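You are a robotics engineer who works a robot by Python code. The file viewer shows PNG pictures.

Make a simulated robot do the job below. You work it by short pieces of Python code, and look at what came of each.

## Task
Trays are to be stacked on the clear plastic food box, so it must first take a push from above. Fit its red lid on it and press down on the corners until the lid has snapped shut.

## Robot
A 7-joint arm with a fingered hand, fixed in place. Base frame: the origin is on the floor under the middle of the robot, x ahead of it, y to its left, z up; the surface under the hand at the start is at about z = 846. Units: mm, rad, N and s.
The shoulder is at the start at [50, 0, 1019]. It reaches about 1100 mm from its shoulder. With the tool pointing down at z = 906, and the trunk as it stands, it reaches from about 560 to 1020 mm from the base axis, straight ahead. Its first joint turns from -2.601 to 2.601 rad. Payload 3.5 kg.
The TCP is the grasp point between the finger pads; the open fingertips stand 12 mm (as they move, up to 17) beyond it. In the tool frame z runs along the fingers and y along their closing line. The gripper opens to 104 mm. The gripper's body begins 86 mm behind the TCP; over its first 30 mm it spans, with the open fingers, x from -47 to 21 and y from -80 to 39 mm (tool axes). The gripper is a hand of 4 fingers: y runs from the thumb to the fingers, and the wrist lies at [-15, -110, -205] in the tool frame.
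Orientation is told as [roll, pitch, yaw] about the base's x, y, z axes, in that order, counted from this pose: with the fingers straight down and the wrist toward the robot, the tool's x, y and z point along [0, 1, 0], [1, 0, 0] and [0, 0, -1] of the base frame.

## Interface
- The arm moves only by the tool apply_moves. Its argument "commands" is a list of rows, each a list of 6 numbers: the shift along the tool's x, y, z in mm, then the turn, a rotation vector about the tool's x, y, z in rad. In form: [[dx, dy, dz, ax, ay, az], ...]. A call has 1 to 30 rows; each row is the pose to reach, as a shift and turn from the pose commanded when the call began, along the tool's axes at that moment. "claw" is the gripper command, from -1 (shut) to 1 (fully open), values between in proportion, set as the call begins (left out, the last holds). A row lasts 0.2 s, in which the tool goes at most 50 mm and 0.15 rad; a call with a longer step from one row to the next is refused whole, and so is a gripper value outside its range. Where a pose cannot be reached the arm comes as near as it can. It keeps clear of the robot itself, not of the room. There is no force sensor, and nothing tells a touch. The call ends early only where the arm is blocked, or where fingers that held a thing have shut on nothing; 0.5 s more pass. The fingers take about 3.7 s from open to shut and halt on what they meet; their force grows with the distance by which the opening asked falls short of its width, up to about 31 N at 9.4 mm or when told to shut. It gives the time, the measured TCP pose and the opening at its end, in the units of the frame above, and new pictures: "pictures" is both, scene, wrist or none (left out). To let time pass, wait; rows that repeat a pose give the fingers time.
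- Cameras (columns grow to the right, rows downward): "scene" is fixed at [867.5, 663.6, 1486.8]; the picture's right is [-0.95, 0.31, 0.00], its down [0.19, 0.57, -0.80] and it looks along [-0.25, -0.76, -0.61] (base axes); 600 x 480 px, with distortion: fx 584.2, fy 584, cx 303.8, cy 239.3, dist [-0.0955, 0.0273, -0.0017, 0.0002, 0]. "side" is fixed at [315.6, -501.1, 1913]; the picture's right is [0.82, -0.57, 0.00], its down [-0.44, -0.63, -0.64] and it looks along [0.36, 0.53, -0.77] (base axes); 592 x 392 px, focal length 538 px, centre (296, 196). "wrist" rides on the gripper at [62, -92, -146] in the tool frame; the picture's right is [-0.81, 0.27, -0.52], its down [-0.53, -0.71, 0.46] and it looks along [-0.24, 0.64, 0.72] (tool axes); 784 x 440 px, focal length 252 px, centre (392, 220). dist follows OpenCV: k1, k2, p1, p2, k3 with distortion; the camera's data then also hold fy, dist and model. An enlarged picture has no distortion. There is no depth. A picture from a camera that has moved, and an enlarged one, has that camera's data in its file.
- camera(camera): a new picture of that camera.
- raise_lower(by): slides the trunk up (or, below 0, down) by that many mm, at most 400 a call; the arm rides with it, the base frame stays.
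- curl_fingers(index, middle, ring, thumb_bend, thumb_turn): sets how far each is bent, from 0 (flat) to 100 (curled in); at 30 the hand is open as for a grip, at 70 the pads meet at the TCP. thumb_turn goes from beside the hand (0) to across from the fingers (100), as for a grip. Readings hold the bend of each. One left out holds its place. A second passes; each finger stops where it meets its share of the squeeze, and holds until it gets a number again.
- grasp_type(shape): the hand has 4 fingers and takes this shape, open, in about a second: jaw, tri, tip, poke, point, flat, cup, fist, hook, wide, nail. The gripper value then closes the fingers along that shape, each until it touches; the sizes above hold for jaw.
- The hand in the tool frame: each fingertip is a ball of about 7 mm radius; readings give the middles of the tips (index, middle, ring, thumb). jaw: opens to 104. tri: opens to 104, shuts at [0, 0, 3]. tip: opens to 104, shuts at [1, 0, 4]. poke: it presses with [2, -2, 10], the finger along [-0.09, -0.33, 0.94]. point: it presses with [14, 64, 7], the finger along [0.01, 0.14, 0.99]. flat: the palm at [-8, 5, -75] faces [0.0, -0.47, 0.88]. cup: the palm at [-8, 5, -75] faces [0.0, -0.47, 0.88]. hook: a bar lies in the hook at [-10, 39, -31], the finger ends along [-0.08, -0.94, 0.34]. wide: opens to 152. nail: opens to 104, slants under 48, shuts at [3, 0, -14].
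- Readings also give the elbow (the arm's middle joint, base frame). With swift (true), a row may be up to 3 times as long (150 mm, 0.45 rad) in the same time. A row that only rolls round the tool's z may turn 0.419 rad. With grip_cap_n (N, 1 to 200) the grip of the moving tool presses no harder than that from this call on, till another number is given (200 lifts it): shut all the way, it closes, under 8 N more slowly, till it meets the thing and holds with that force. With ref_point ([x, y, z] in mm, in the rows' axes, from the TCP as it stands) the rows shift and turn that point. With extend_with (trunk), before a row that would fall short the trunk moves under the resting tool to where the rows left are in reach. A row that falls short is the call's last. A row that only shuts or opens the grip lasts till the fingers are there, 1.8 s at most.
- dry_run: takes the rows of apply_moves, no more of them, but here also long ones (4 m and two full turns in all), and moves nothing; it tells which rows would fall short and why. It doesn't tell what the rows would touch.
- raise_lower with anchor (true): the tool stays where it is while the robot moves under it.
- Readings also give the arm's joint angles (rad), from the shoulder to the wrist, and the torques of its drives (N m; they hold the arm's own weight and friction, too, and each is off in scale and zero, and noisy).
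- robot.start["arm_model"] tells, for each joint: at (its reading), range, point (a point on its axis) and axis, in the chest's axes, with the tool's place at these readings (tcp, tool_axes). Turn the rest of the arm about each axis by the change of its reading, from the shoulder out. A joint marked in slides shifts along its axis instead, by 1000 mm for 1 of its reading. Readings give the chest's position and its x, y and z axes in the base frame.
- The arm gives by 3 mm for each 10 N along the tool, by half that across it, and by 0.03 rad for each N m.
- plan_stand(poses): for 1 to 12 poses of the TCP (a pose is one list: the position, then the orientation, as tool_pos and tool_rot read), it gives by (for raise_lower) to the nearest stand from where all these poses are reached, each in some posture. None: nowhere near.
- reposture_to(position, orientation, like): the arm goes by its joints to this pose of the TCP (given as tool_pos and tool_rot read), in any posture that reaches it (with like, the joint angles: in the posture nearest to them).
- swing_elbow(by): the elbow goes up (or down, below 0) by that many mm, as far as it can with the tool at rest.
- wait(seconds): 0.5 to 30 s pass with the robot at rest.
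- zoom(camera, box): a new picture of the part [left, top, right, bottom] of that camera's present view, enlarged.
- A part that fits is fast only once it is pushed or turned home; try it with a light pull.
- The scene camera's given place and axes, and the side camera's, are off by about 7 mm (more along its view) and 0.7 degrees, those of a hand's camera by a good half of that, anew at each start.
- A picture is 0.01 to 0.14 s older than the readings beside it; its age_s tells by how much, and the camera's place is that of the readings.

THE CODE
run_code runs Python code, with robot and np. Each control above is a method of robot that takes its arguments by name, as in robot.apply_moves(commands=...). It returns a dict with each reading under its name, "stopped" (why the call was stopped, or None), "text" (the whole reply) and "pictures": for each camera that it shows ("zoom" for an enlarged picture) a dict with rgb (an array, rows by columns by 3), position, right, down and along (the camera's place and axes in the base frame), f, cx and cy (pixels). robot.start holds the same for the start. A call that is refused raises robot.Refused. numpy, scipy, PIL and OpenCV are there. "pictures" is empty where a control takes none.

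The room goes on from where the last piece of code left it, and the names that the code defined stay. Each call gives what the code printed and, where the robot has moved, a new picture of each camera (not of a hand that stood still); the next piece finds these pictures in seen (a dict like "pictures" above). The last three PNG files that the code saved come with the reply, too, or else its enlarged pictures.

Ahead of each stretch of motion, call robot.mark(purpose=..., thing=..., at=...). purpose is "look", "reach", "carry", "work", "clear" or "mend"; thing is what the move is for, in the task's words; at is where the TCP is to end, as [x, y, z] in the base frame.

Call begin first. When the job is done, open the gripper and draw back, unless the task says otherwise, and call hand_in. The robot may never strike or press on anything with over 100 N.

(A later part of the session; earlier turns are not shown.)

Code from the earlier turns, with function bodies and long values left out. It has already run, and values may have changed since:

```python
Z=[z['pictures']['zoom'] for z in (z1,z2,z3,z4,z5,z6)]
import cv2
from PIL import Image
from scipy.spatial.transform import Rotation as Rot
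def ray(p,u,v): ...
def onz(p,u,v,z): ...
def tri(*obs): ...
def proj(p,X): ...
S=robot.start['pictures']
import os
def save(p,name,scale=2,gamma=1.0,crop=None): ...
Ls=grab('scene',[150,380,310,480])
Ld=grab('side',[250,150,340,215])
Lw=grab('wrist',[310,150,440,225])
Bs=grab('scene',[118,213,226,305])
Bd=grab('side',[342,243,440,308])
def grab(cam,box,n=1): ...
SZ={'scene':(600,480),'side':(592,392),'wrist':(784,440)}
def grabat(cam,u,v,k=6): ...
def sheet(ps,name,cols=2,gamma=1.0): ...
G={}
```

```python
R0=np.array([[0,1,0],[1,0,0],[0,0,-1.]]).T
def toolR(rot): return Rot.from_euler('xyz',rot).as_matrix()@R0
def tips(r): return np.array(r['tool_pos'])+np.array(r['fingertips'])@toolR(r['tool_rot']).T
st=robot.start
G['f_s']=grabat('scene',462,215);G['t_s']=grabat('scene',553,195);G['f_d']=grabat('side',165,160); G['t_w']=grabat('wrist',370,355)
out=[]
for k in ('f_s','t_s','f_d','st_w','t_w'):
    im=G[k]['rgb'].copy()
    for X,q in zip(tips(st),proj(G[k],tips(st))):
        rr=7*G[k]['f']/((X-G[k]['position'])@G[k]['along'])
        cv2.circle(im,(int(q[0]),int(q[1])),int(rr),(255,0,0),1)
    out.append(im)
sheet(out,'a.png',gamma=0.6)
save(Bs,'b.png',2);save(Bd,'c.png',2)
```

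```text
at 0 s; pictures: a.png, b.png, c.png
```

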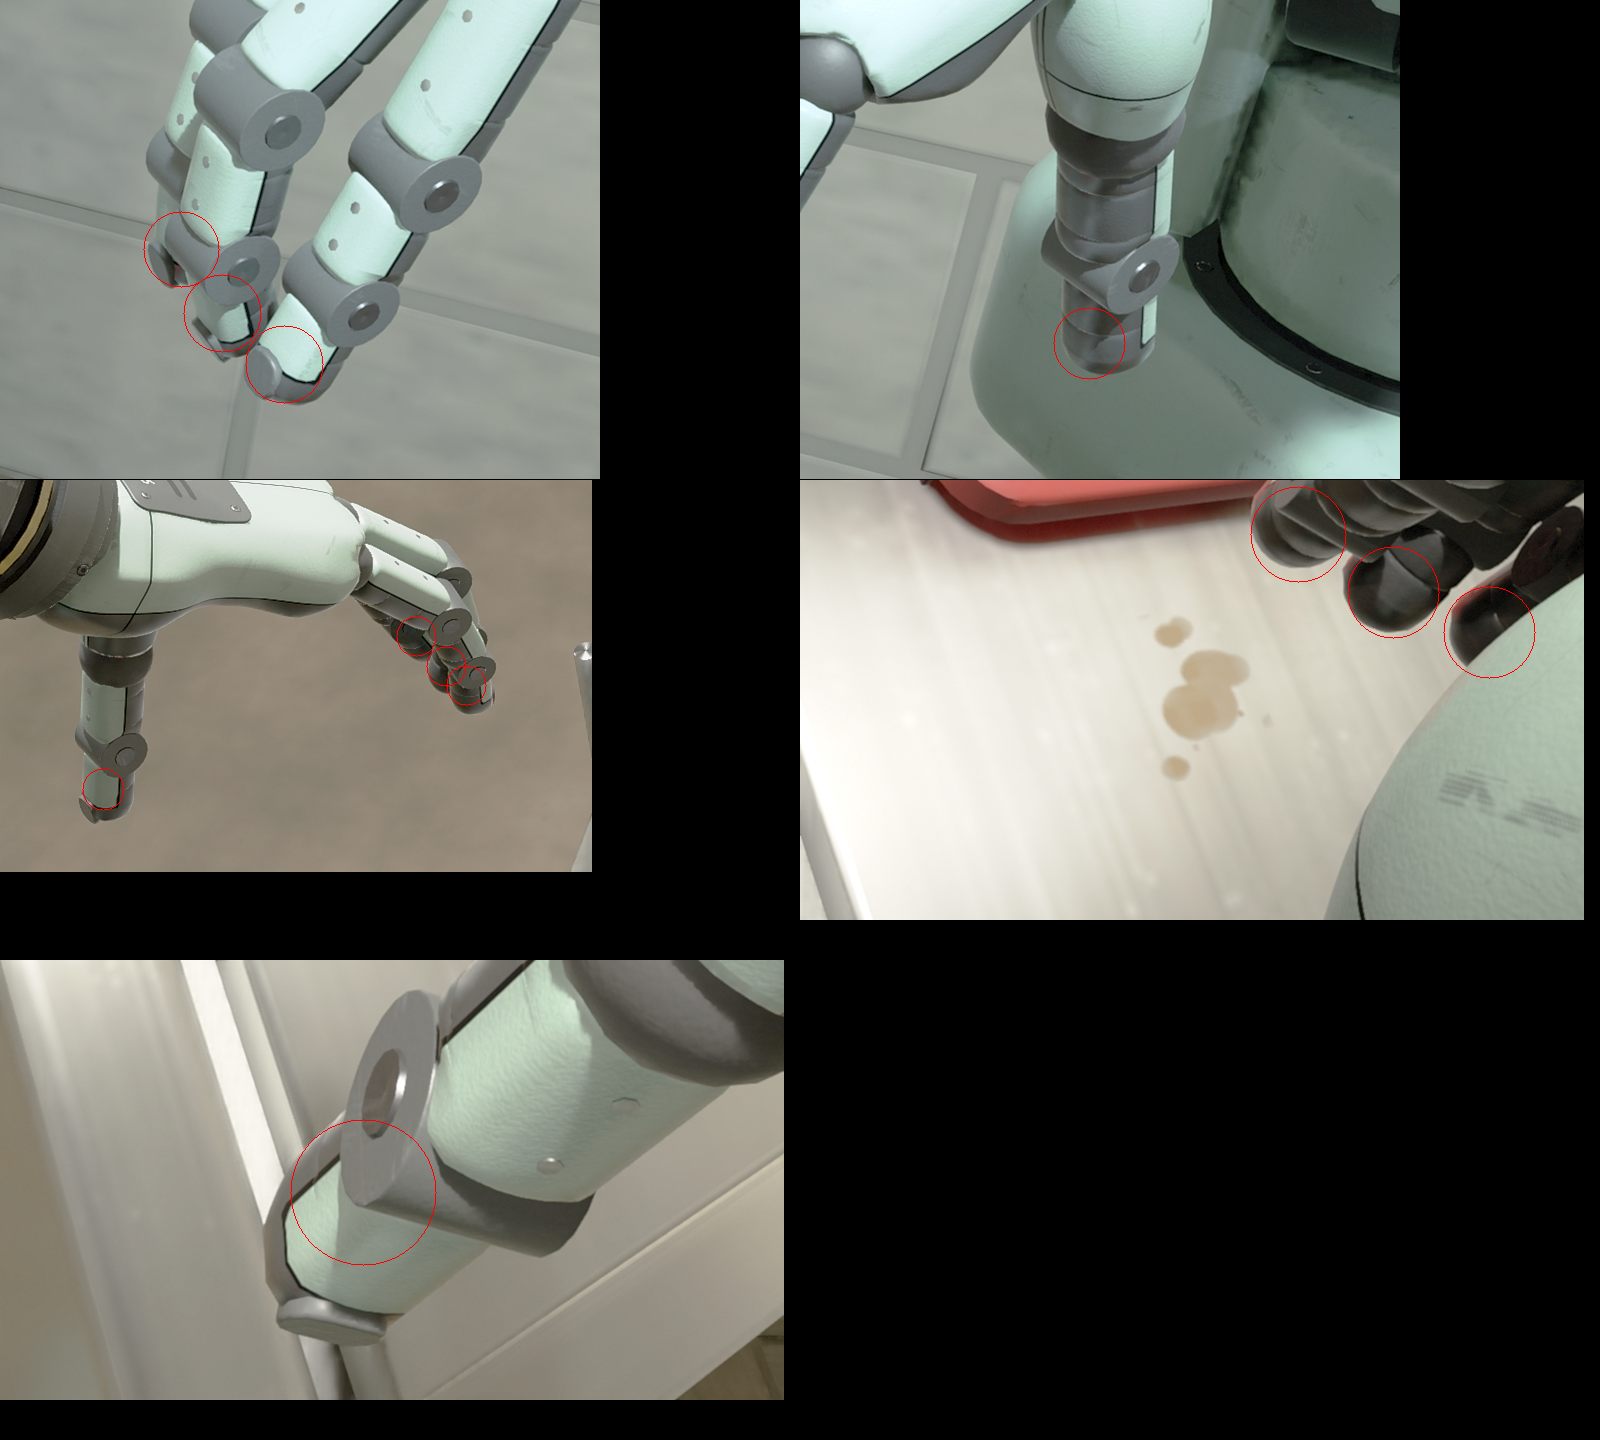

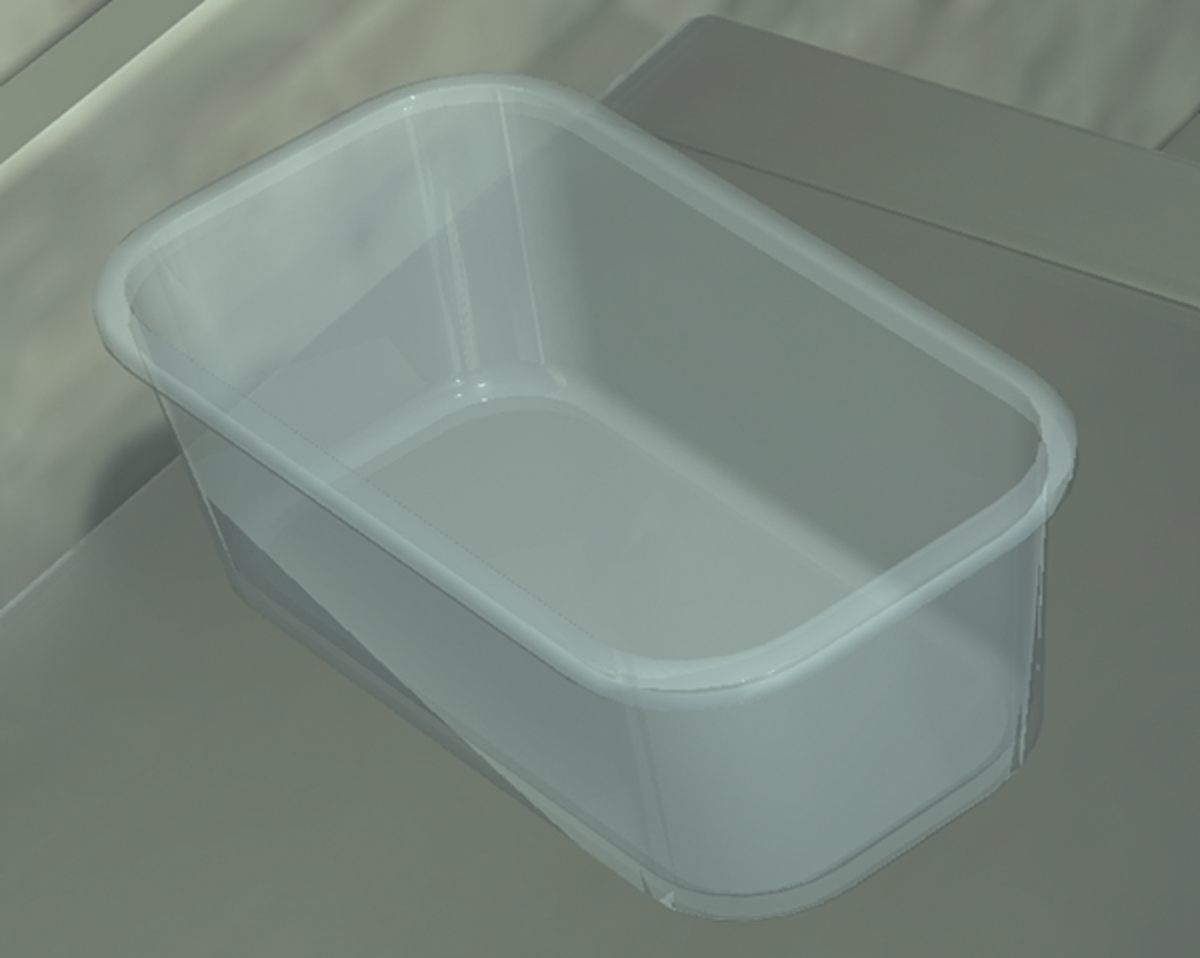

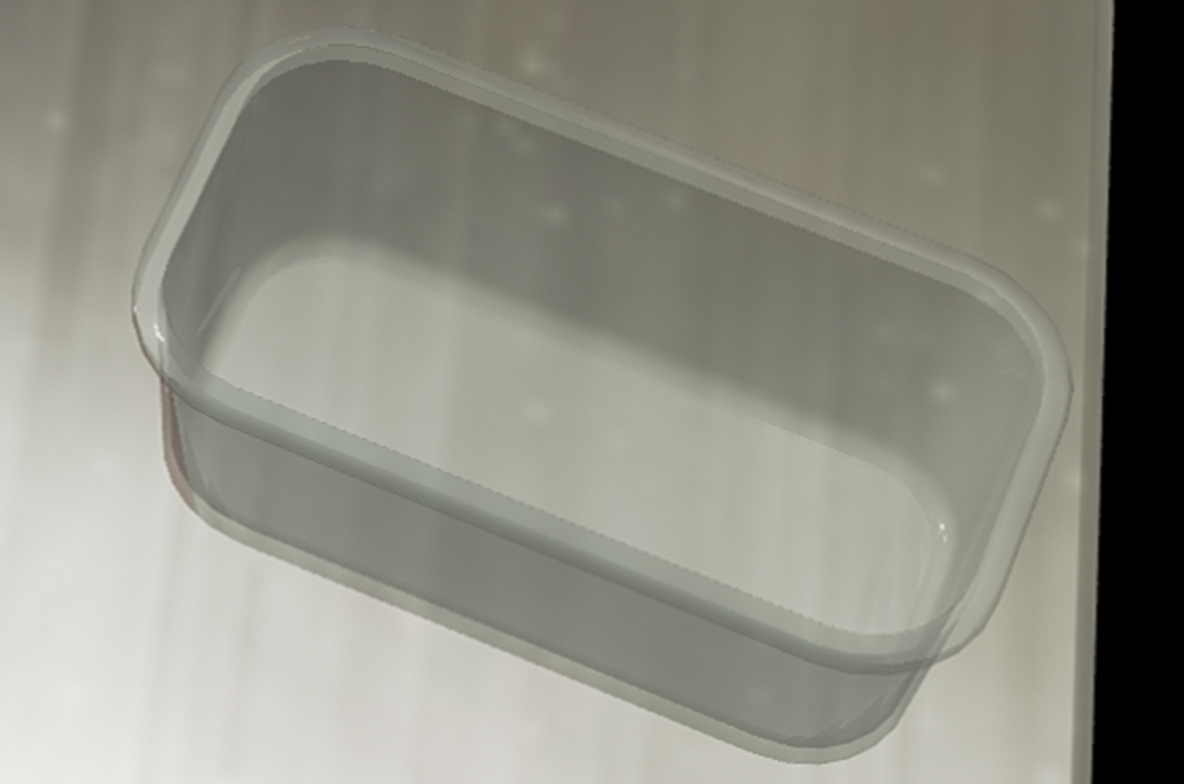

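```python
from scipy.optimize import least_squares
from scipy.spatial import ConvexHull
from scipy.ndimage import map_coordinates
def corr(p,c):
    A=np.stack([p['right'],p['down'],p['along']],1)
    U,_,Vt=np.linalg.svd(A);A=U@Vt
    B=A@Rot.from_rotvec(np.array(c[3:])/1000).as_matrix()
    q=dict(p); q['position']=p['position']+A@c[:3]; q['right'],q['down'],q['along']=B.T
    return q
def rr(L,W,r,z,n=10):
    P=[]
    for k,(sx,sy) in enumerate([(1,1),(-1,1),(-1,-1),(1,-1)]):
        a=np.linspace(0,np.pi/2,n)+k*np.pi/2
        P.append(np.stack([sx*(L/2-r)+r*np.cos(a),sy*(W/2-r)+r*np.sin(a),np.full(n,z)],1))
    return np.vstack(P)
def place(P,x,y,z,yaw,rx=0,ry=0):
    return P@Rot.from_euler('xyz',[rx,ry,yaw],degrees=True).as_matrix().T+[x,y,z]
def hulld(q,pts):
    h=ConvexHull(q); return (pts@h.equations[:,:2].T+h.equations[:,2]).max(1)
def lidpts(L,W,r,h,b):   # origin: centre of top plane
    P=[rr(L,W,r,-h)]
    for a in np.linspace(0,np.pi/2,5):
        i=b*(1-np.cos(a)); P.append(rr(L-2*i,W-2*i,r-i,-b+b*np.sin(a)))
    return np.vstack(P)
def rimpts(L,W,r,b=2.0):
    P=[]
    for a in np.linspace(-np.pi/2,np.pi/2,7):
        i=b*(1-np.cos(a)); P.append(rr(L-2*i,W-2*i,r-i,-b+b*np.sin(a)))
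    return np.vstack(P)
h2=lambda l:(np.array(l,float)-0.5)/2
rim_s=h2([(95,310),(104,268),(130,232),(200,189),(300,136),(400,86),(440,75),(485,71),(540,78),(590,97),(700,163),(850,255),(1000,349),(1045,381),(1070,413),(1078,448),(1071,485),(1047,518),(950,583),(850,646),(790,684),(740,704),(680,709),(620,700),(570,676),(450,596),(300,491),(200,421),(130,371),(104,345)])
rim_d=h2([(132,305),(142,252),(180,175),(225,87),(255,54),(295,33),(345,25),(400,35),(550,93),(700,151),(850,209),(985,263),(1030,296),(1060,340),(1073,388),(1060,440),(1025,530),(987,625),(960,652),(900,673),(850,670),(800,654),(650,593),(500,532),(350,472),(210,415),(165,382),(140,345)])
bot_s=h2([(245,603),(300,645),(400,716),(500,788),(600,860),(675,909),(740,920),(800,910),(850,888),(930,835),(1010,780),(1035,745)])
bot_d=h2([(172,478),(190,508),(225,535),(350,587),(500,649),(650,711),(765,757),(815,764),(865,752),(895,725)])
lid_s=h2([(65,580),(78,520),(150,420),(230,318),(272,273),(330,240),(400,227),(450,231),(500,249),(650,314),(800,379),(950,444),(1040,484),(1085,509),(1115,541),(1133,580),(1141,620),(90,690),(112,720),(150,749),(300,824),(450,899),(550,949)])
lid_d=h2([(190,398),(210,335),(230,270),(250,238),(285,212),(330,198),(380,196),(500,212),(650,233),(800,254),(900,268),(945,283),(980,310),(1000,345),(945,625),(905,647),(855,659),(810,657),(700,641),(550,619),(400,596),(290,579),(245,565),(210,539)])
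lid_w=h2([(340,322),(360,278),(382,243),(410,218),(455,206),(600,207),(750,207),(930,207),(985,217),(1030,244),(1070,285),(1110,362),(1160,472),(1030,654),(900,670),(750,689),(630,703),(580,705),(530,691),(480,662),(440,627)])
# landmarks: name -> list of (pic,u,v,sigma)
LM={
 'A':[(Ls,578.2,52.8,.7),(G['st_d'],231.3,240.5,.7),(G['st_w'],375.5,288,.7)],
 'B':[(Ls,470,130,1.5),(G['st_d'],302,155,1),(G['st_w'],370,154,1)],
 'C':[(Ls,475,45,1),(G['st_d'],325.5,227.5,1),(G['st_w'],440.5,233,1)],
 'D':[(Ls,545,52.5,1),(G['st_d'],261,234.5,1),(G['st_w'],395.5,267,1)],
 'cap':[(G['cap_s'],293,201,2),(G['cap_d'],302,182,1),(G['cap_w'],412,205,1.5)],
 'c1':[(G['c1_s'],212,222,4),(G['c1_d'],351,169,3),(G['c1_w'],441,163,4)],
 'c2':[(G['c2_s'],312,210,4),(G['c2_d'],305,264,4)],
 'c3':[(G['c3_d'],327,202,3),(G['c3_w'],468,261,3)],
 'hd':[(G['c3_d'],107.5,231,.7),(G['c3_w'],105.5,329,.7)],
 'tab1':[(Ls,495,474,1.5),(Lw,178,166,1.5)],
 'tab2':[(Ls,569,343,1.5),(Lw,223,284.5,1),(Ld,90.5,220,1)],
 'tab3':[(Ls,569.5,380,1),(Lw,201,313,1),(Ld,92.5,251.5,1)],
 'i1':[(G['f_s'],363,315,2),(Lw,573,293,2)],
 'i2':[(G['f_s'],441,196,2),(Lw,656,226,2)],
 't1':[(G['t_s'],344,275,2),(G['t_w'],383,133,3)],
}
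ONTAB=['A','B','C','D','c1','c2','c3']
class P_:
    def __init__(s): s.n=0;s.idx={};s.x=[]
    def add(s,k,v):
        v=list(np.atleast_1d(v)); s.idx[k]=slice(s.n,s.n+len(v)); s.n+=len(v); s.x+=v
    def un(s,x): return {k:x[i] for k,i in s.idx.items()}
RIM=[(Bs,rim_s),(Bd,rim_d)];BOT=[(Bs,bot_s),(Bd,bot_d)];LID=[(Ls,lid_s),(Ld,lid_d),(Lw,lid_w)]
V={'scene':np.zeros(6),'side':np.zeros(6),'wrist':np.zeros(6),'zt':[846.],'box':[840,-107,905,-58],'bdim':[160,92,22],'bot':[140,75,18],'lid':[830,250,868,-45],'ldim':[168,98,25,14,3]}
EXTRA=[]
def C(p,v=None):
    v=v or V
    q=corr(p,v[p['cam']])
    if p['cam']=='wrist' and p.get('pose') in v: q=corr(q,v[p['pose']])
    return q
def solve(verbose=True):
    global V,SD
    P=P_()
    for k,o in LM.items():
        if 'L'+k not in V: V['L'+k]=tri(*[(p,u,v) for p,u,v,s in o])[0]
    for k,v in V.items(): P.add(k,v)
    def res(x,d=False):
        v=P.un(x);R={}
        R['ps']=v['scene']/[4,4,7,7,7,7];R['pd']=v['side']/[4,4,7,7,7,7];R['pw']=v['wrist']/[2.3,2.3,4,4,4,4]
        for k in v:
            if k.startswith('pose'): R[k]=v[k]/[.4,.4,.4,1.2,1.2,1.2]
        R['zt']=(v['zt']-846)/1.5
        for k,o in LM.items():
            R[k]=np.concatenate([(proj(C(p,v),v['L'+k])[0]-[a,b])/s for p,a,b,s in o])
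        R['tab']=np.array([(v['L'+k][2]-v['zt'][0])/(1.0 if k[0]=='c' else .2) for k in ONTAB])
        X=place(rimpts(*v['bdim']),*v['box'])
        for i,(p,q) in enumerate(RIM): R['rim%d'%i]=hulld(proj(C(p,v),X),q)/1.5
        X=place(rimpts(*v['bot']),v['box'][0],v['box'][1],v['zt'][0]+4,v['box'][3])
        for i,(p,q) in enumerate(BOT): R['bot%d'%i]=hulld(proj(C(p,v),X),q)/2
        X=place(lidpts(*v['ldim']),*v['lid'])
        for i,(p,q) in enumerate(LID): R['lid%d'%i]=hulld(proj(C(p,v),X),q)/1.5
        R['b']=np.array([(v['ldim'][4]-3)/1])
        for f in EXTRA: R.update(f(v))
        return R if d else np.concatenate(list(R.values()))
    s=least_squares(res,np.array(P.x,float),loss='soft_l1',f_scale=2)
    V=P.un(s.x); SD=P.un(np.sqrt(np.diag(np.linalg.pinv(s.jac.T@s.jac))))
    if verbose:
        for k in V: print(k,V[k],'+-',SD[k])
        print({k:round(float(np.sqrt(np.mean(r**2))),2) for k,r in res(s.x,True).items()})
solve()
```

```text
scene [-2.54 -0.61  0.63 -6.28  1.55  5.83] +- [2.94 2.11 4.04 1.93 2.75 2.5 ]
side [-0.87 -1.46 -6.18  1.75 -0.57 -4.62] +- [3.2  2.96 6.03 2.21 2.46 2.79]
wrist [-1.76  1.37  5.19  0.13 -8.11  0.62] +- [1.95 2.06 2.89 2.97 2.16 2.55]
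zt [846.7] +- [1.44]
box [ 844.17 -103.02  905.61  -60.21] +- [2.91 2.96 1.45 0.22]
bdim [164.05  92.23  26.77] +- [0.87 0.53 0.64]
bot [144.66  71.93  21.27] +- [1.36 0.82 1.47]
lid [829.44 251.24 873.02 -44.97] +- [2.76 2.62 1.63 0.22]
ldim [170.06  98.33  29.14  16.97   2.54] +- [1.01 0.71 0.74 0.93 0.98]
LA [706.11 168.47 846.68] +- [2.63 2.49 1.45]
LB [754.76 189.09 846.74] +- [2.69 2.54 1.45]
LC [741.83 152.36 846.68] +- [2.68 2.54 1.45]
LD [717.98 164.27 846.7 ] +- [2.65 2.51 1.45]
Lcap [ 985.88  180.9  1064.92] +- [2.96 2.77 1.58]
Lc1 [467.75 104.57 846.44] +- [2.81 2.57 1.64]
Lc2 [ 803.78 -279.58  845.52] +- [3.26 3.67 1.81]
Lc3 [804.15 440.71 846.38] +- [3.13 3.05 1.74]
Lhd [724.68 514.29 809.85] +- [2.93 3.06 2.16]
Ltab1 [786.44 328.53 867.52] +- [2.73 2.64 1.61]
Ltab2 [751.43 293.76 867.55] +- [2.67 2.56 1.5 ]
Ltab3 [751.57 294.07 846.83] +- [2.68 2.57 1.53]
Li1 [ 558.61  268.61 1137.31] +- [2.42 2.25 1.68]
Li2 [ 549.98  270.66 1161.66] +- [2.42 2.24 1.73]
Lt1 [ 451.33  264.06 1144.13] +- [2.53 2.24 1.75]
{'ps': 0.58, 'pd': 0.49, 'pw': 1.06, 'zt': 0.46, 'A': 0.4, 'B': 0.49, 'C': 0.1, 'D': 0.12, 'cap': 0.59, 'c1': 0.61, 'c2': 0.99, 'c3': 0.4, 'hd': 0.25, 'tab1': 0.25, 'tab2': 0.19, 'tab3': 0.49, 'i1': 0.21, 'i2': 0.25, 't1': 0.3, 'tab': 0.48, 'rim0': 0.66, 'rim1': 0.43, 'bot0': 0.41, 'bot1': 0.22, 'lid0': 0.27, 'lid1': 0.45, 'lid2': 0.49, 'b': 0.46}
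at 0 s; pictures: none, as the robot has not moved
```

```python
G['w_s']=grab('scene',[0,30,250,230]);G['w_w']=grab('wrist',[440,60,660,190]);G['w_d']=grab('side',[420,90,570,190])
sheet([G['w_s'],G['w_w'],G['w_d'],grab('side',[20,70,220,200])],'a.png')
d=np.radians
print(robot.plan_stand(poses=[[826,255,930,0,0,d(45)],[826,255,866,0,0,d(45)],[842,-99,960,0,0,d(30)],[842,-99,900,0,0,d(30)],[853,-170,900,0,0,d(-15)],[897,-143,900,0,0,0],[792,-62,900,0,0,0]])['text'])
```

```text
by: 100.0
at 0 s; pictures: scene, wrist, side, a.png
```

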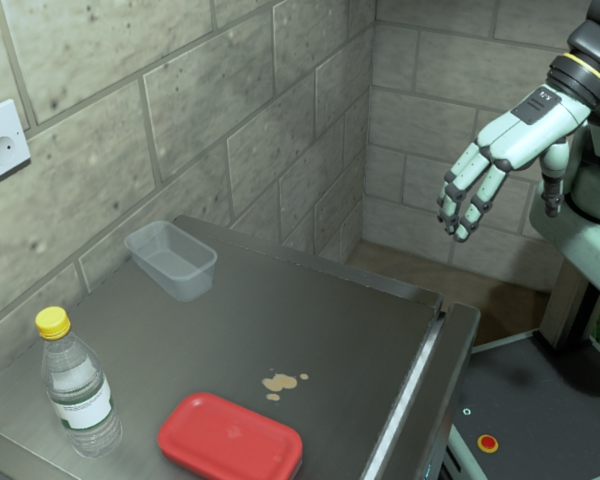

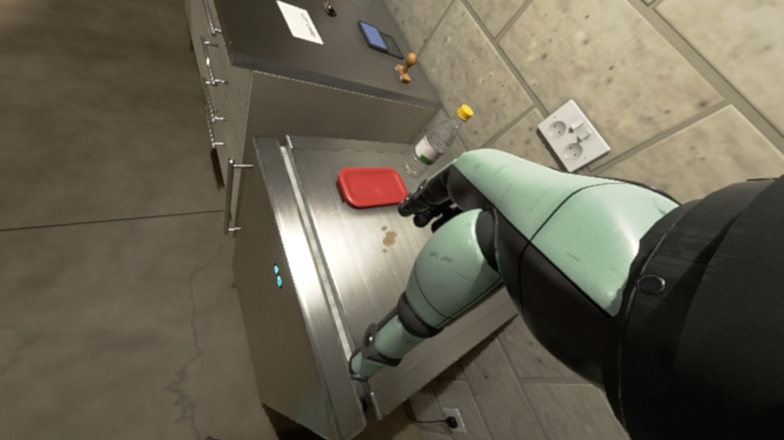

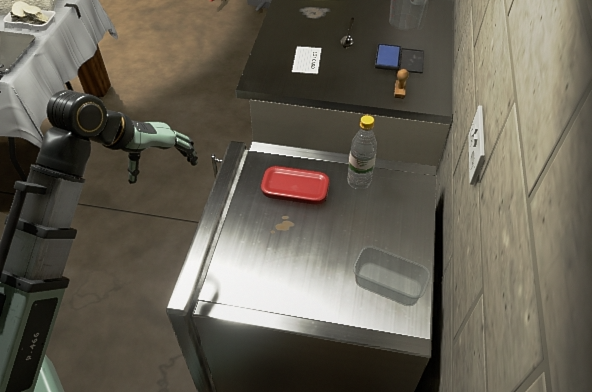

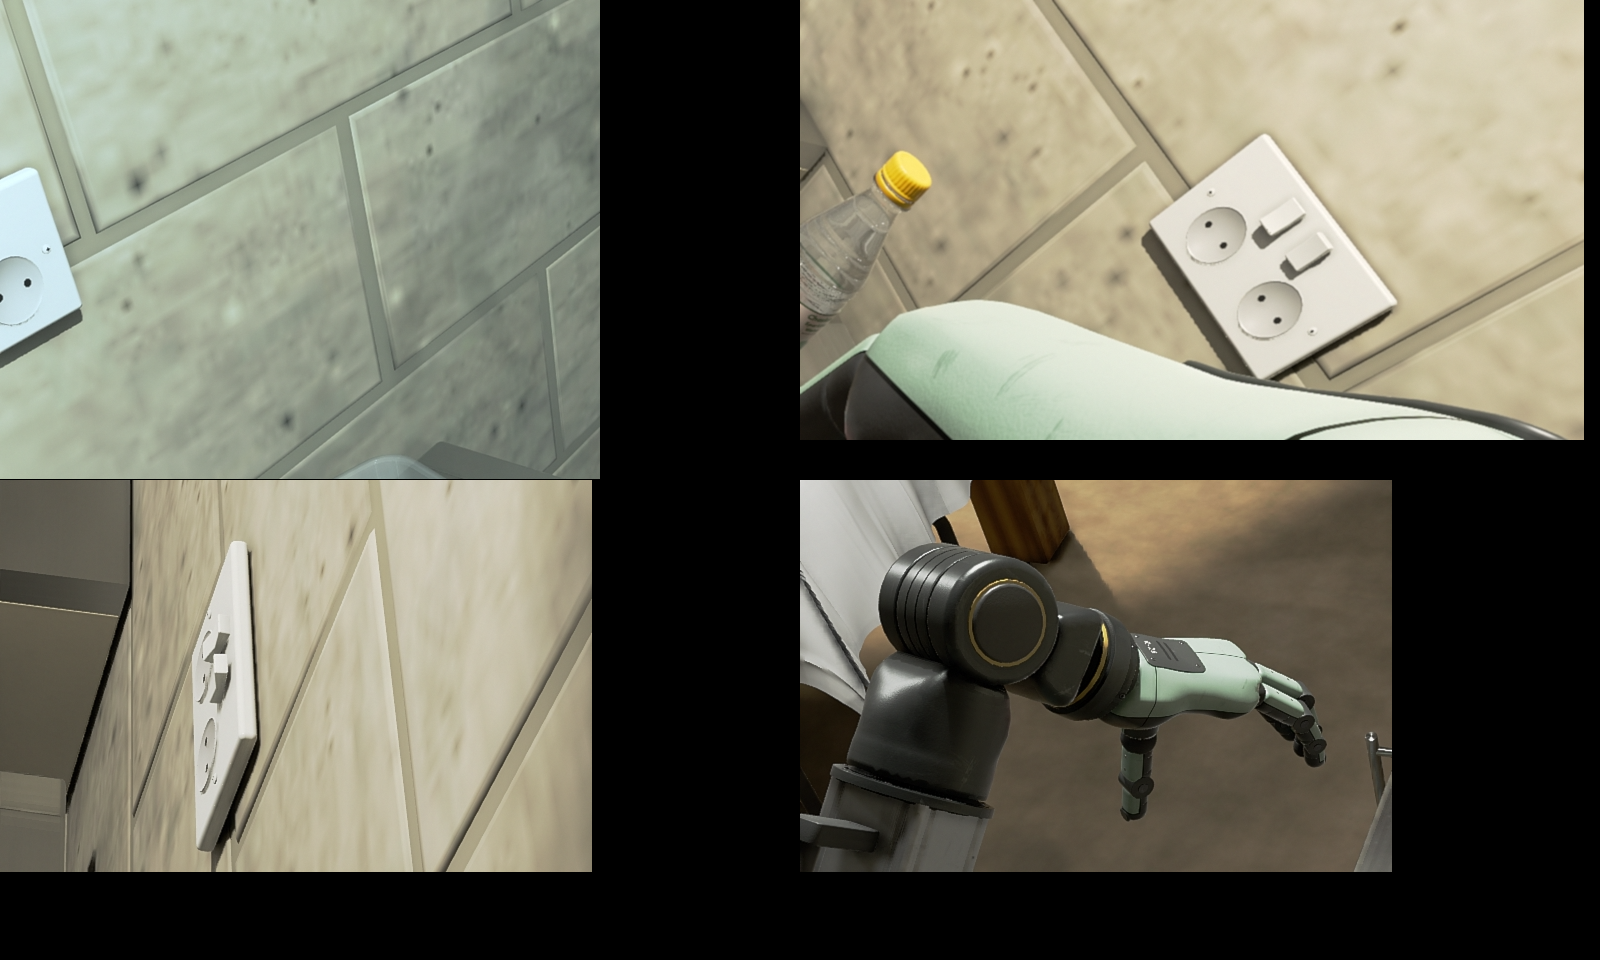

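```python
LM['screw']=[(G['w_s'],47.5,249,.7),(G['w_w'],512,331,.7),(G['w_d'],214,301,1)]
LM['brick']=[(G['w_s'],80,237,1),(G['w_w'],530,379,1.5),(G['w_d'],237,363,2)]
solve(False)
print(V['Lscrew'],V['Lbrick'],V['box'],V['lid'],V['zt'])
t=V['Lc3']-V['Lc1'];t[2]=0;t/=np.linalg.norm(t);NW=np.array([t[1],-t[0],0]);W0=V['Lbrick']@NW
print('wall dir',np.degrees(np.arctan2(t[1],t[0])),'gap behind table',W0-V['Lc2']@NW)
def wall(X): return W0-np.array(X)@NW
print('box rim to wall',wall(place(rimpts(*V['bdim']),*V['box'])).min())
AM=robot.start['arm_model']
def fk(q,chest=np.array(robot.start['chest position'])):
    R=np.eye(3);t=np.zeros(3)
    for i in range(7):
        a=np.array(AM['axis'][i]);a/=np.linalg.norm(a);p=np.array(AM['point'][i]);dq=q[i]-AM['at'][i]
        if AM['slides'][i]: t=t+R@(a*dq*1000)
        else:
            Ri=Rot.from_rotvec(a*dq).as_matrix(); t=t+R@(p-Ri@p); R=R@Ri
    return R@AM['tcp']+t+chest, R@np.array(AM['tool_axes']).T
def ik(pos,rot,dz=0,q0=None):
    q0=np.array(AM['at'] if q0 is None else q0)
    ex=lambda x:np.array([x[0],x[1],x[2],x[2],x[3],x[4],x[5]])
    def f(x):
        p,R=fk(ex(x)); return np.r_[(p+[0,0,dz]-pos)/200,Rot.from_matrix(R@toolR(rot).T).as_rotvec()]
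    return ex(least_squares(f,q0[[0,1,2,4,5,6]]).x)
for dz in (0,100):
    for ps in [[826,255,930,0,0,d(45)],[826,255,866,0,0,d(45)],[842,-99,960,0,0,d(30)],[842,-99,900,0,0,d(30)],[853,-170,900,0,0,d(-15)],[853,-170,900,0,0,d(30)],[897,-143,900,0,0,0],[792,-62,900,0,0,0]]:
        print(dz,ps[:3],ik(ps[:3],ps[3:],dz))
```

```text
[1013.4  -105.08 1140.12] [1000.26 -136.7  1130.33] [ 844.41 -103.12  905.55  -60.22] [829.7  251.05 872.78 -44.98] [846.57]
wall dir 44.93813734208952 gap behind table 37.35569336288927
box rim to wall 48.74919596422296
0 [826, 255, 930] [-0.23  1.73  0.17  0.17  0.35 -1.18 -0.6 ]
0 [826, 255, 866] [-0.23  1.64  0.17  0.17  0.36 -1.1  -0.63]
0 [842, -99, 960] [ 0.23  1.77  0.17  0.17  0.44 -1.3  -0.77]
0 [842, -99, 900] [ 0.23  1.69  0.16  0.16  0.45 -1.22 -0.81]
0 [853, -170, 900] [ 0.22  1.69  0.16  0.16 -0.03 -1.05  0.05]
0 [853, -170, 900] [ 0.32  1.69  0.18  0.18  0.49 -1.26 -0.9 ]
0 [897, -143, 900] [ 0.21  1.69  0.18  0.18  0.15 -1.05 -0.24]
0 [792, -62, 900] [ 0.12  1.71  0.12  0.12  0.08 -1.07 -0.14]
100 [826, 255, 930] [-0.23  1.59  0.16  0.16  0.37 -1.06 -0.65]
100 [826, 255, 866] [-0.23  1.51  0.16  0.16  0.39 -0.97 -0.69]
100 [842, -99, 960] [ 0.23  1.64  0.16  0.16  0.46 -1.18 -0.84]
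100 [842, -99, 900] [ 0.23  1.55  0.16  0.16  0.48 -1.1  -0.88]
100 [853, -170, 900] [ 0.22  1.55  0.16  0.16 -0.03 -0.91  0.05]
100 [853, -170, 900] [ 0.32  1.55  0.18  0.18  0.52 -1.14 -0.96]
100 [897, -143, 900] [ 0.21  1.55  0.18  0.18  0.16 -0.92 -0.27]
100 [792, -62, 900] [ 0.12  1.55  0.12  0.12  0.09 -0.91 -0.15]
at 0 s; pictures: none, as the robot has not moved
```

```python
CMD={'p':np.array(st['tool_pos'],float),'R':toolR(st['tool_rot'])}
def rows_for(poses):
    p0,Rc=CMD['p'],CMD['R']
    return [[float(x) for x in np.r_[Rc.T@(np.array(p)-p0),Rot.from_matrix(Rc.T@R).as_rotvec()]] for p,R in poses]
Y=lambda deg: toolR([0,0,np.radians(deg)])
PS=[([826,255,930],45),([826,255,866],45),([826,255,960],45),([842,-99,960],30),([842,-99,900],30),([842,-99,960],30),([853,-170,900],-15),([853,-170,900],15),([897,-143,900],0),([792,-62,900],0)]
print(robot.dry_run(commands=rows_for([(p,Y(a)) for p,a in PS]))['text'])
for p,a in PS: print(p,a,robot.plan_stand(poses=[p+[0,0,float(np.radians(a))]])['text'])
```

```text
every row is in reach
fingertips at the last pose, as now bent (base frame): [[850.0, -57.0, 897.0], [851.0, -74.0, 896.0], [851.0, -91.0, 900.0], [733.0, -63.0, 898.0]]
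[826, 255, 930] 45 by: 100.0
[826, 255, 866] 45 by: 0.0
[826, 255, 960] 45 by: 100.0
[842, -99, 960] 30 by: 100.0
[842, -99, 900] 30 by: 0.0
[842, -99, 960] 30 by: 100.0
[853, -170, 900] -15 by: 0.0
[853, -170, 900] 15 by: 0.0
[897, -143, 900] 0 by: 0.0
[792, -62, 900] 0 by: 0.0
at 0 s; pictures: scene, wrist, side
```

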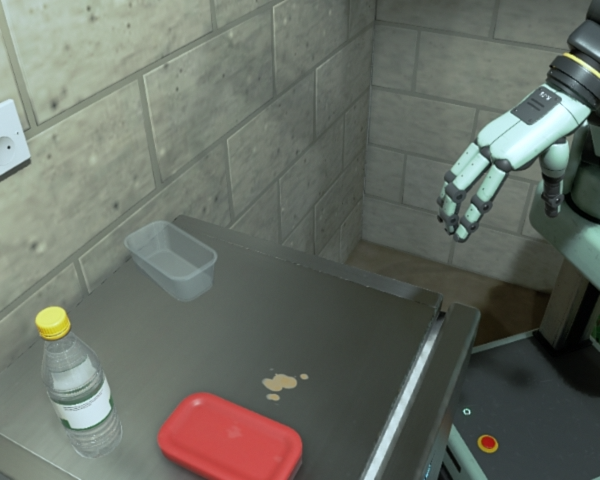

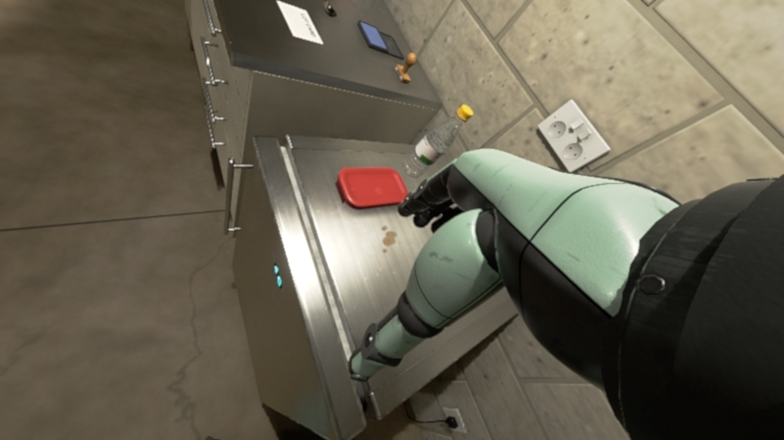

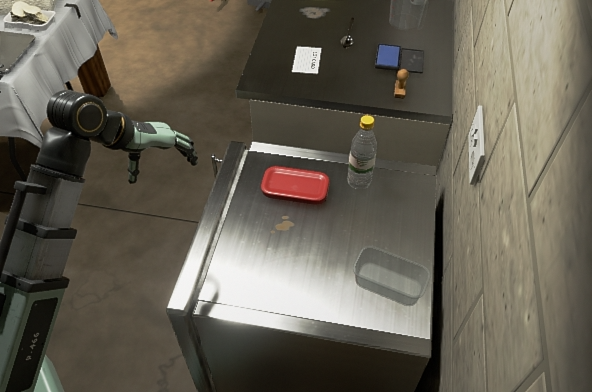

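```python
from scipy.spatial.transform import Slerp
from math import comb
def path(ctrl,R1=None,vmax=40,wmax=0.11,nmin=2,rspan=(0,1),p0=None,Ra=None):
    p0=CMD['p'] if p0 is None else p0; Ra=CMD['R'] if Ra is None else Ra
    R1=Ra if R1 is None else R1
    P=np.array([p0]+[np.array(c,float) for c in ctrl]);m=len(P)-1
    u=np.linspace(0,1,400);B=sum(comb(m,i)*(u**i*(1-u)**(m-i))[:,None]*P[i] for i in range(m+1))
    s=np.r_[0,np.cumsum(np.linalg.norm(np.diff(B,axis=0),axis=1))]+u*1e-6
    sl=Slerp([0,1],Rot.from_matrix([Ra,R1]))
    for n in range(nmin,31):
        t=np.arange(0,n+1)/n; e=0.25*t+0.75*(0.5-0.5*np.cos(np.pi*t))
        pts=np.stack([np.interp(e*s[-1],s,B[:,k]) for k in range(3)],1)
        Rs=sl(np.clip((e-rspan[0])/(rspan[1]-rspan[0]),0,1))
        if np.linalg.norm(np.diff(pts,axis=0),axis=1).max()<=vmax and (Rs[:-1].inv()*Rs[1:]).magnitude().max()<=wmax: break
    return list(zip(pts[1:],Rs.as_matrix()[1:]))
LOG=[]
def show(r):
    global last
    last=r;LOG.append(r)
    for k in ('stopped','time_s','tool_pos','tool_rot','grip_width','bend','fingertips','joint angles','joint torques','chest position'): print(k,r.get(k))
    print('meas-cmd',np.array(r['tool_pos'])-CMD['p'],'mrad',1000*Rot.from_matrix(toolR(r['tool_rot'])@CMD['R'].T).as_rotvec())
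def go(poses,**kw):
    r=robot.apply_moves(commands=rows_for(poses),**kw)
    CMD['p'],CMD['R']=np.array(poses[-1][0],float),poses[-1][1]
    show(r)
    if r['stopped']: print(r['text'])
    return r
Rg=Y(V['lid'][3]+90)
pg=np.r_[V['lid'][:2],0]+5*Rg[:,0]
hov=pg+[0,0,905]
robot.mark(purpose='reach',thing='red lid',at=[float(pg[0]),float(pg[1]),866.0])
r=robot.grasp_type(shape='wide'); print(r['text'])
ps=path([[700,254,1060],hov+[0,0,90],hov],Rg,rspan=(0,.85));print(len(ps))
r=go(ps,claw=0.62)
```

```text
time_s: 0.9
tool_pos: [507.1, 252.4, 1128.5]
tool_rot: [-0.001, -0.001, 0.002]
grip_width: 150.5
shape: wide
bend: [15.0, 17.0, 14.0, 0.0, 100.0]
fingertips: [[6.1, 81.7, -13.6], [-10.6, 81.7, -12.0], [-28.5, 82.1, -16.0], [-0.9, -82.4, -14.0]]
joint angles: [-0.6, 2.215, 0.063, 0.063, -0.349, -1.653, 0.469]
joint torques: [0.83, 10.69, 21.58, 14.06, 0.01, 0.67, 0.59]
elbow: [330.4, 193.6, 1274.3]
trunk travel left (down, up): [-504.0, 206.0]
chest position: [-1.3, 1.4, 1018.2]
chest axes: [[1.0, 0.0, 0.0006], [0.0, 1.0, -0.0008], [-0.0006, 0.0008, 1.0]]
15
stopped None
time_s 5.2
tool_pos [827.5, 254.1, 906.4]
tool_rot [0.0, 0.0, 0.782]
grip_width 121.8
bend [26.0, 25.0, 24.0, 2.0, 98.0]
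fingertips [[6.3, 68.0, -3.4], [-10.9, 67.7, -2.2], [-27.4, 68.0, -6.0], [0.8, -69.7, -3.2]]
joint angles [-0.229, 1.696, 0.168, 0.168, 0.356, -1.152, -0.609]
joint torques [0.95, 19.98, 3.18, 2.51, 0.79, 0.46, 0.52]
chest position [-0.8, 1.3, 1018.2]
meas-cmd [ 1.34 -0.49  1.4 ] mrad [ 0.    0.   -3.77]
at 5 s; pictures: scene, wrist, side
```

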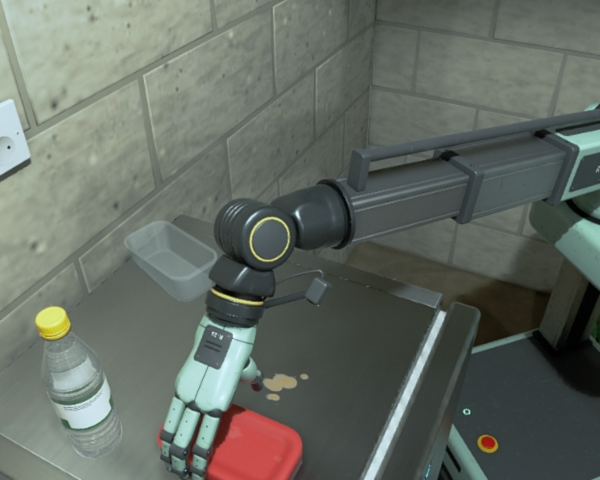

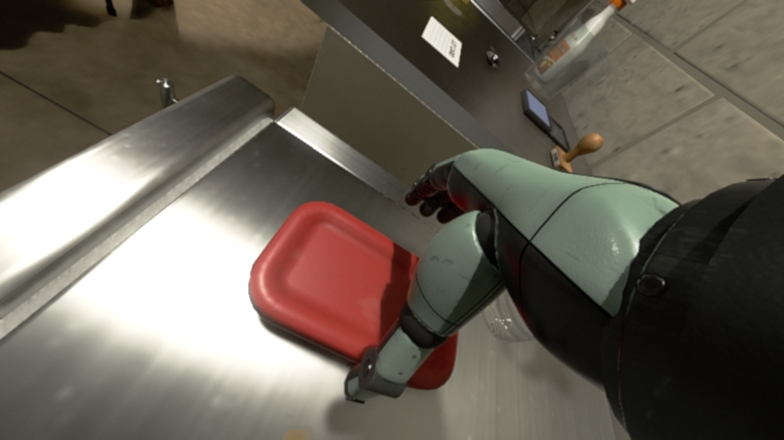

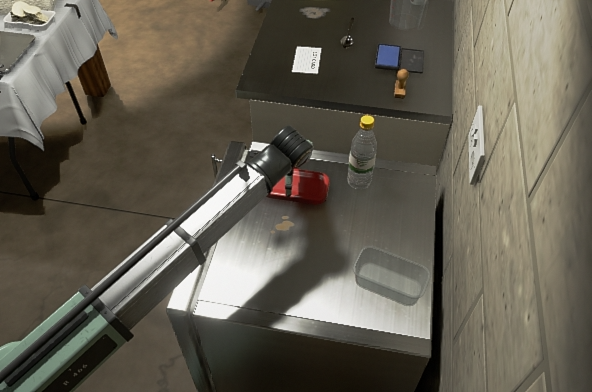

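```python
r1=last
def draw(p,Xs,scale=2,gamma=0.7,hull=True,cols=[(0,255,0),(0,255,255),(255,255,0),(255,0,255)]):
    im=(255*(p['rgb']/255.)**gamma).astype(np.uint8)
    im=cv2.resize(im,None,fx=scale,fy=scale,interpolation=cv2.INTER_CUBIC)
    for X,c in zip(Xs,cols*5):
        q=proj(C(p),X)
        if hull: q=q[ConvexHull(q).vertices]
        cv2.polylines(im,[(((q+.5)*scale-.5)*16).round().astype(np.int32)],True,c,1,cv2.LINE_AA,4)
    return im
W1=grab('wrist',[140,190,585,440]);W1['pose']='pose1'
W1b=grab('wrist',[140,60,320,160]);W1b['pose']='pose1'
Image.fromarray(draw(W1,[place(lidpts(*V['ldim']),*V['lid'])])).save('a.png')
save(W1b,'b.png',2,.7)
print(proj(C(W1b),V['Lhd'])*2,proj(C(W1b),V['Lc3'])*2,proj(C(W1),V['LB'])*2)
print(W1['position'],W1b['position'],seen['wrist']['position'],toolR(r1['tool_rot']).T@(W1['position']-r1['tool_pos']),toolR(st['tool_rot']).T@(S['wrist']['position']-st['tool_pos']))
```

```text
[[276.98 218.36]] [[1209.14  550.41]] [[549.16 841.81]]
[ 718.4  234.  1052.9] [ 718.4  234.  1052.9] [ 718.4  234.  1052.9] [  62.62  -91.57 -146.5 ] [  64.48  -91.77 -145.8 ]
at 5 s; pictures: a.png, b.png
```

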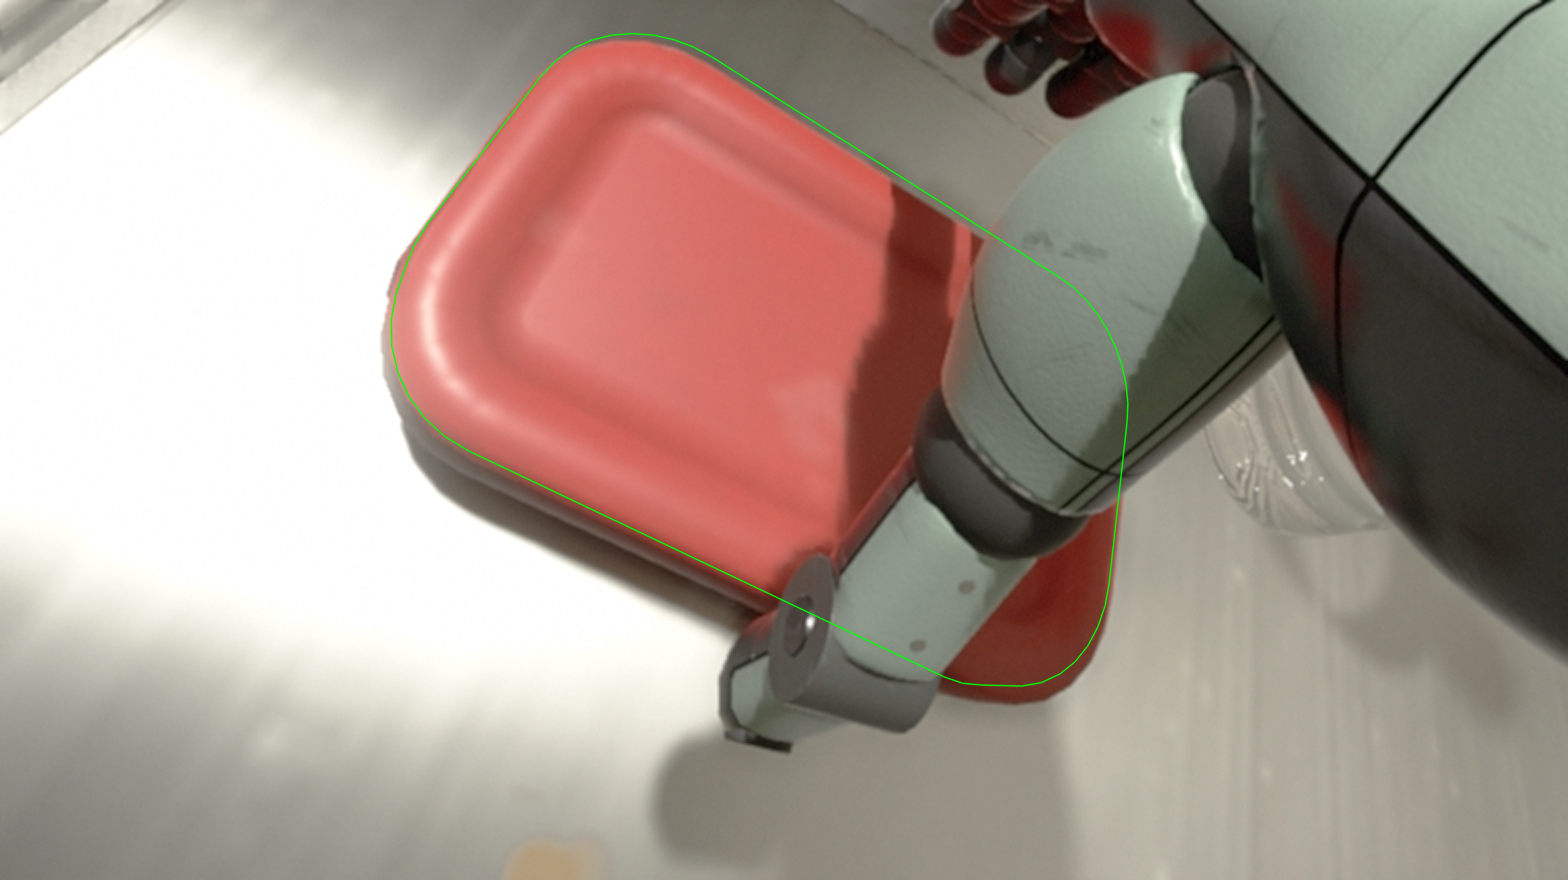

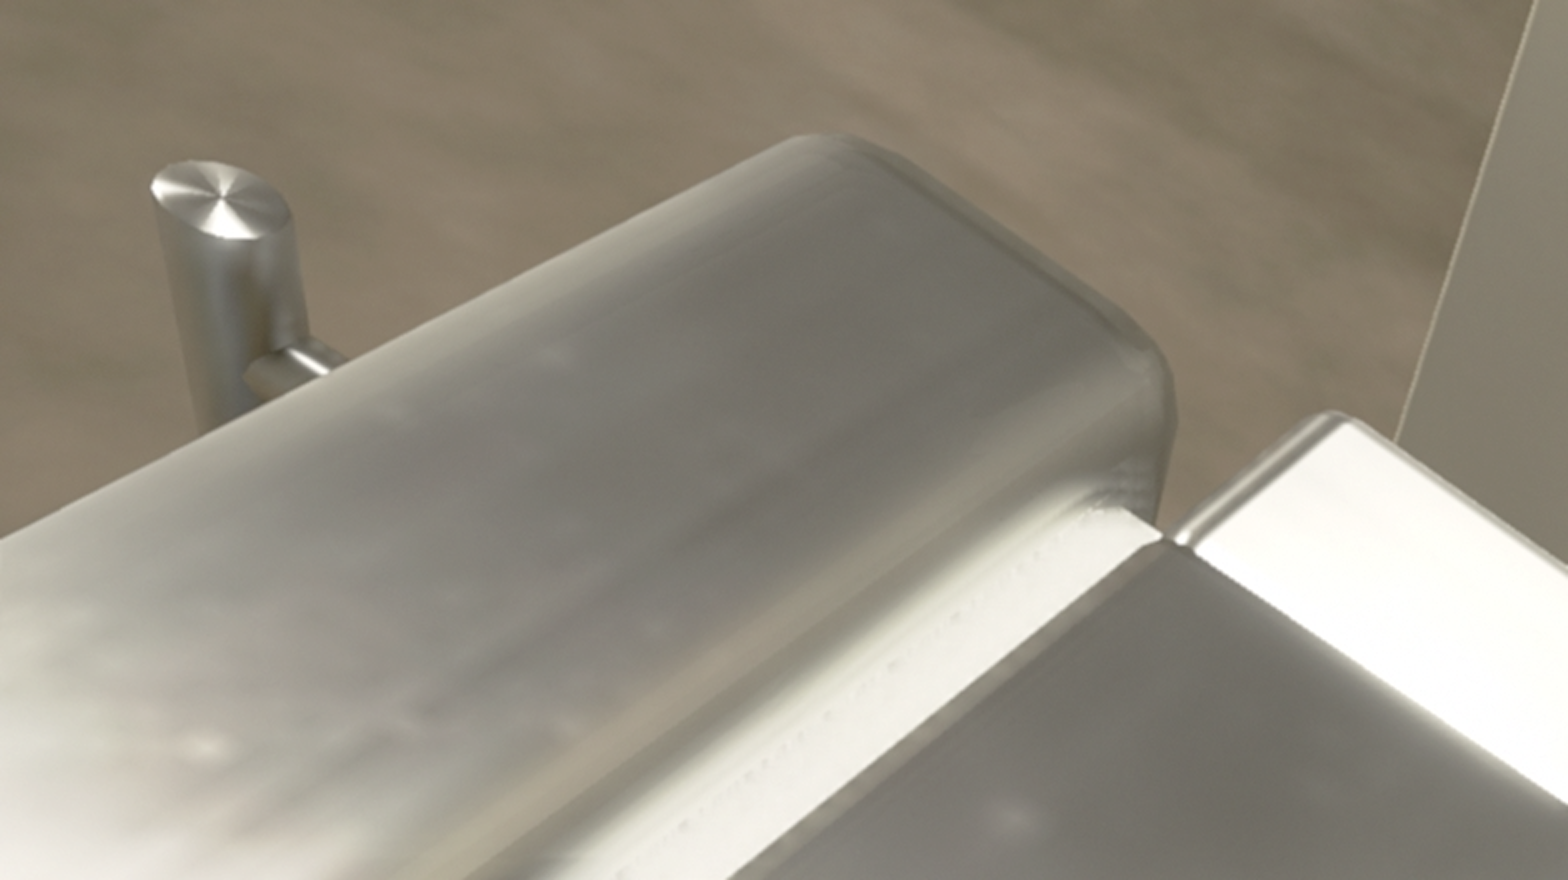

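```python
for p in [Lw]+[G[k] for k in G if k.endswith('_w')]: p['pose']='pose0'
V['pose0']=np.zeros(6);V['pose1']=np.zeros(6)
LID.append((W1,h2([(381,345),(388,388),(410,428),(450,462),(550,510),(650,557),(750,603),(960,699),(1015,704),(1070,684),(1100,640),(1113,570),(1121,510),(960,224),(880,175),(780,112),(700,61),(660,43),(620,40),(580,51),(550,73),(480,159),(430,220)])))
LM['hd'].append((W1b,110.7,99,1));LM['c3'].append((W1b,588,273,4));LM['B'].append((W1,271.5,432,2.5))
G['h1_s']=grabat('scene',215,360);G['h1_s2']=grabat('scene',190,440);G['h1_w']=grabat('wrist',430,190);G['h1_w']['pose']='pose1'
G['h1_d']=grabat('side',285,175)
solve()
sheet([G['h1_s'],G['h1_s2'],G['h1_w'],G['h1_d']],'b.png',gamma=.6)
Image.fromarray(draw(W1,[place(lidpts(*V['ldim']),*V['lid'])])).save('a.png')
```

```text
scene [-2.49 -0.61  5.45 -6.1   1.09  8.24] +- [1.98 1.99 1.72 1.8  2.71 1.96]
side [ 1.45 -1.83 -1.61  0.62 -1.61 -2.79] +- [3.04 2.67 4.27 1.91 1.99 2.68]
wrist [-1.58  1.    8.91 -2.48 -4.97  2.19] +- [1.39 1.36 1.62 2.27 1.98 2.38]
zt [847.04] +- [1.4]
box [ 843.41 -103.74  905.9   -60.31] +- [2.05 2.19 1.46 0.21]
bdim [163.43  91.7   26.6 ] +- [0.62 0.39 0.63]
bot [143.79  71.43  21.01] +- [1.22 0.75 1.46]
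lid [829.22 248.9  873.12 -45.1 ] +- [1.44 1.43 1.58 0.2 ]
ldim [169.18  97.77  28.88  16.77   2.47] +- [0.74 0.54 0.6  0.85 0.97]
LA [706.37 166.98 847.01] +- [1.51 1.49 1.41]
LB [754.83 187.43 847.07] +- [1.51 1.5  1.42]
LC [741.87 150.84 847.01] +- [1.56 1.55 1.42]
LD [718.18 162.77 847.04] +- [1.53 1.51 1.42]
Lcap [ 984.66  178.53 1064.17] +- [1.71 1.81 1.52]
Lc1 [469.25 104.01 846.64] +- [1.81 1.78 1.61]
Lc2 [ 803.09 -279.47  845.92] +- [2.64 2.91 1.77]
Lc3 [803.09 437.27 847.33] +- [1.53 1.46 1.65]
Lhd [723.75 509.06 813.54] +- [1.24 1.06 1.61]
Ltab1 [786.51 325.96 867.71] +- [1.39 1.32 1.59]
Ltab2 [751.58 291.5  867.9 ] +- [1.37 1.31 1.48]
Ltab3 [751.75 291.83 847.23] +- [1.36 1.31 1.48]
Li1 [ 559.61  267.56 1136.32] +- [1.4  1.36 1.5 ]
Li2 [ 551.    269.67 1160.49] +- [1.41 1.37 1.51]
Lt1 [ 453.4   263.53 1143.22] +- [1.46 1.42 1.56]
Lscrew [1011.54 -106.11 1139.29] +- [2.18 2.45 1.64]
Lbrick [ 998.38 -137.57 1129.6 ] +- [2.26 2.58 1.69]
pose0 [ 0.03  0.03 -0.04  0.34 -0.86  0.41] +- [0.39 0.39 0.39 1.14 1.24 1.04]
pose1 [-0.08  0.    0.1  -0.56  0.44 -0.21] +- [0.39 0.39 0.4  1.2  1.19 1.04]
{'ps': 0.73, 'pd': 0.32, 'pw': 1.14, 'pose0': 0.35, 'pose1': 0.28, 'zt': 0.69, 'A': 0.45, 'B': 0.51, 'C': 0.14, 'D': 0.17, 'cap': 0.53, 'c1': 0.48, 'c2': 0.91, 'c3': 0.53, 'hd': 0.76, 'tab1': 0.05, 'tab2': 0.29, 'tab3': 0.65, 'i1': 0.27, 'i2': 0.13, 't1': 0.33, 'screw': 0.56, 'brick': 0.14, 'tab': 0.47, 'rim0': 0.69, 'rim1': 0.46, 'bot0': 0.44, 'bot1': 0.25, 'lid0': 0.26, 'lid1': 0.57, 'lid2': 0.56, 'lid3': 0.41, 'b': 0.53}
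at 5 s; pictures: b.png, a.png
```

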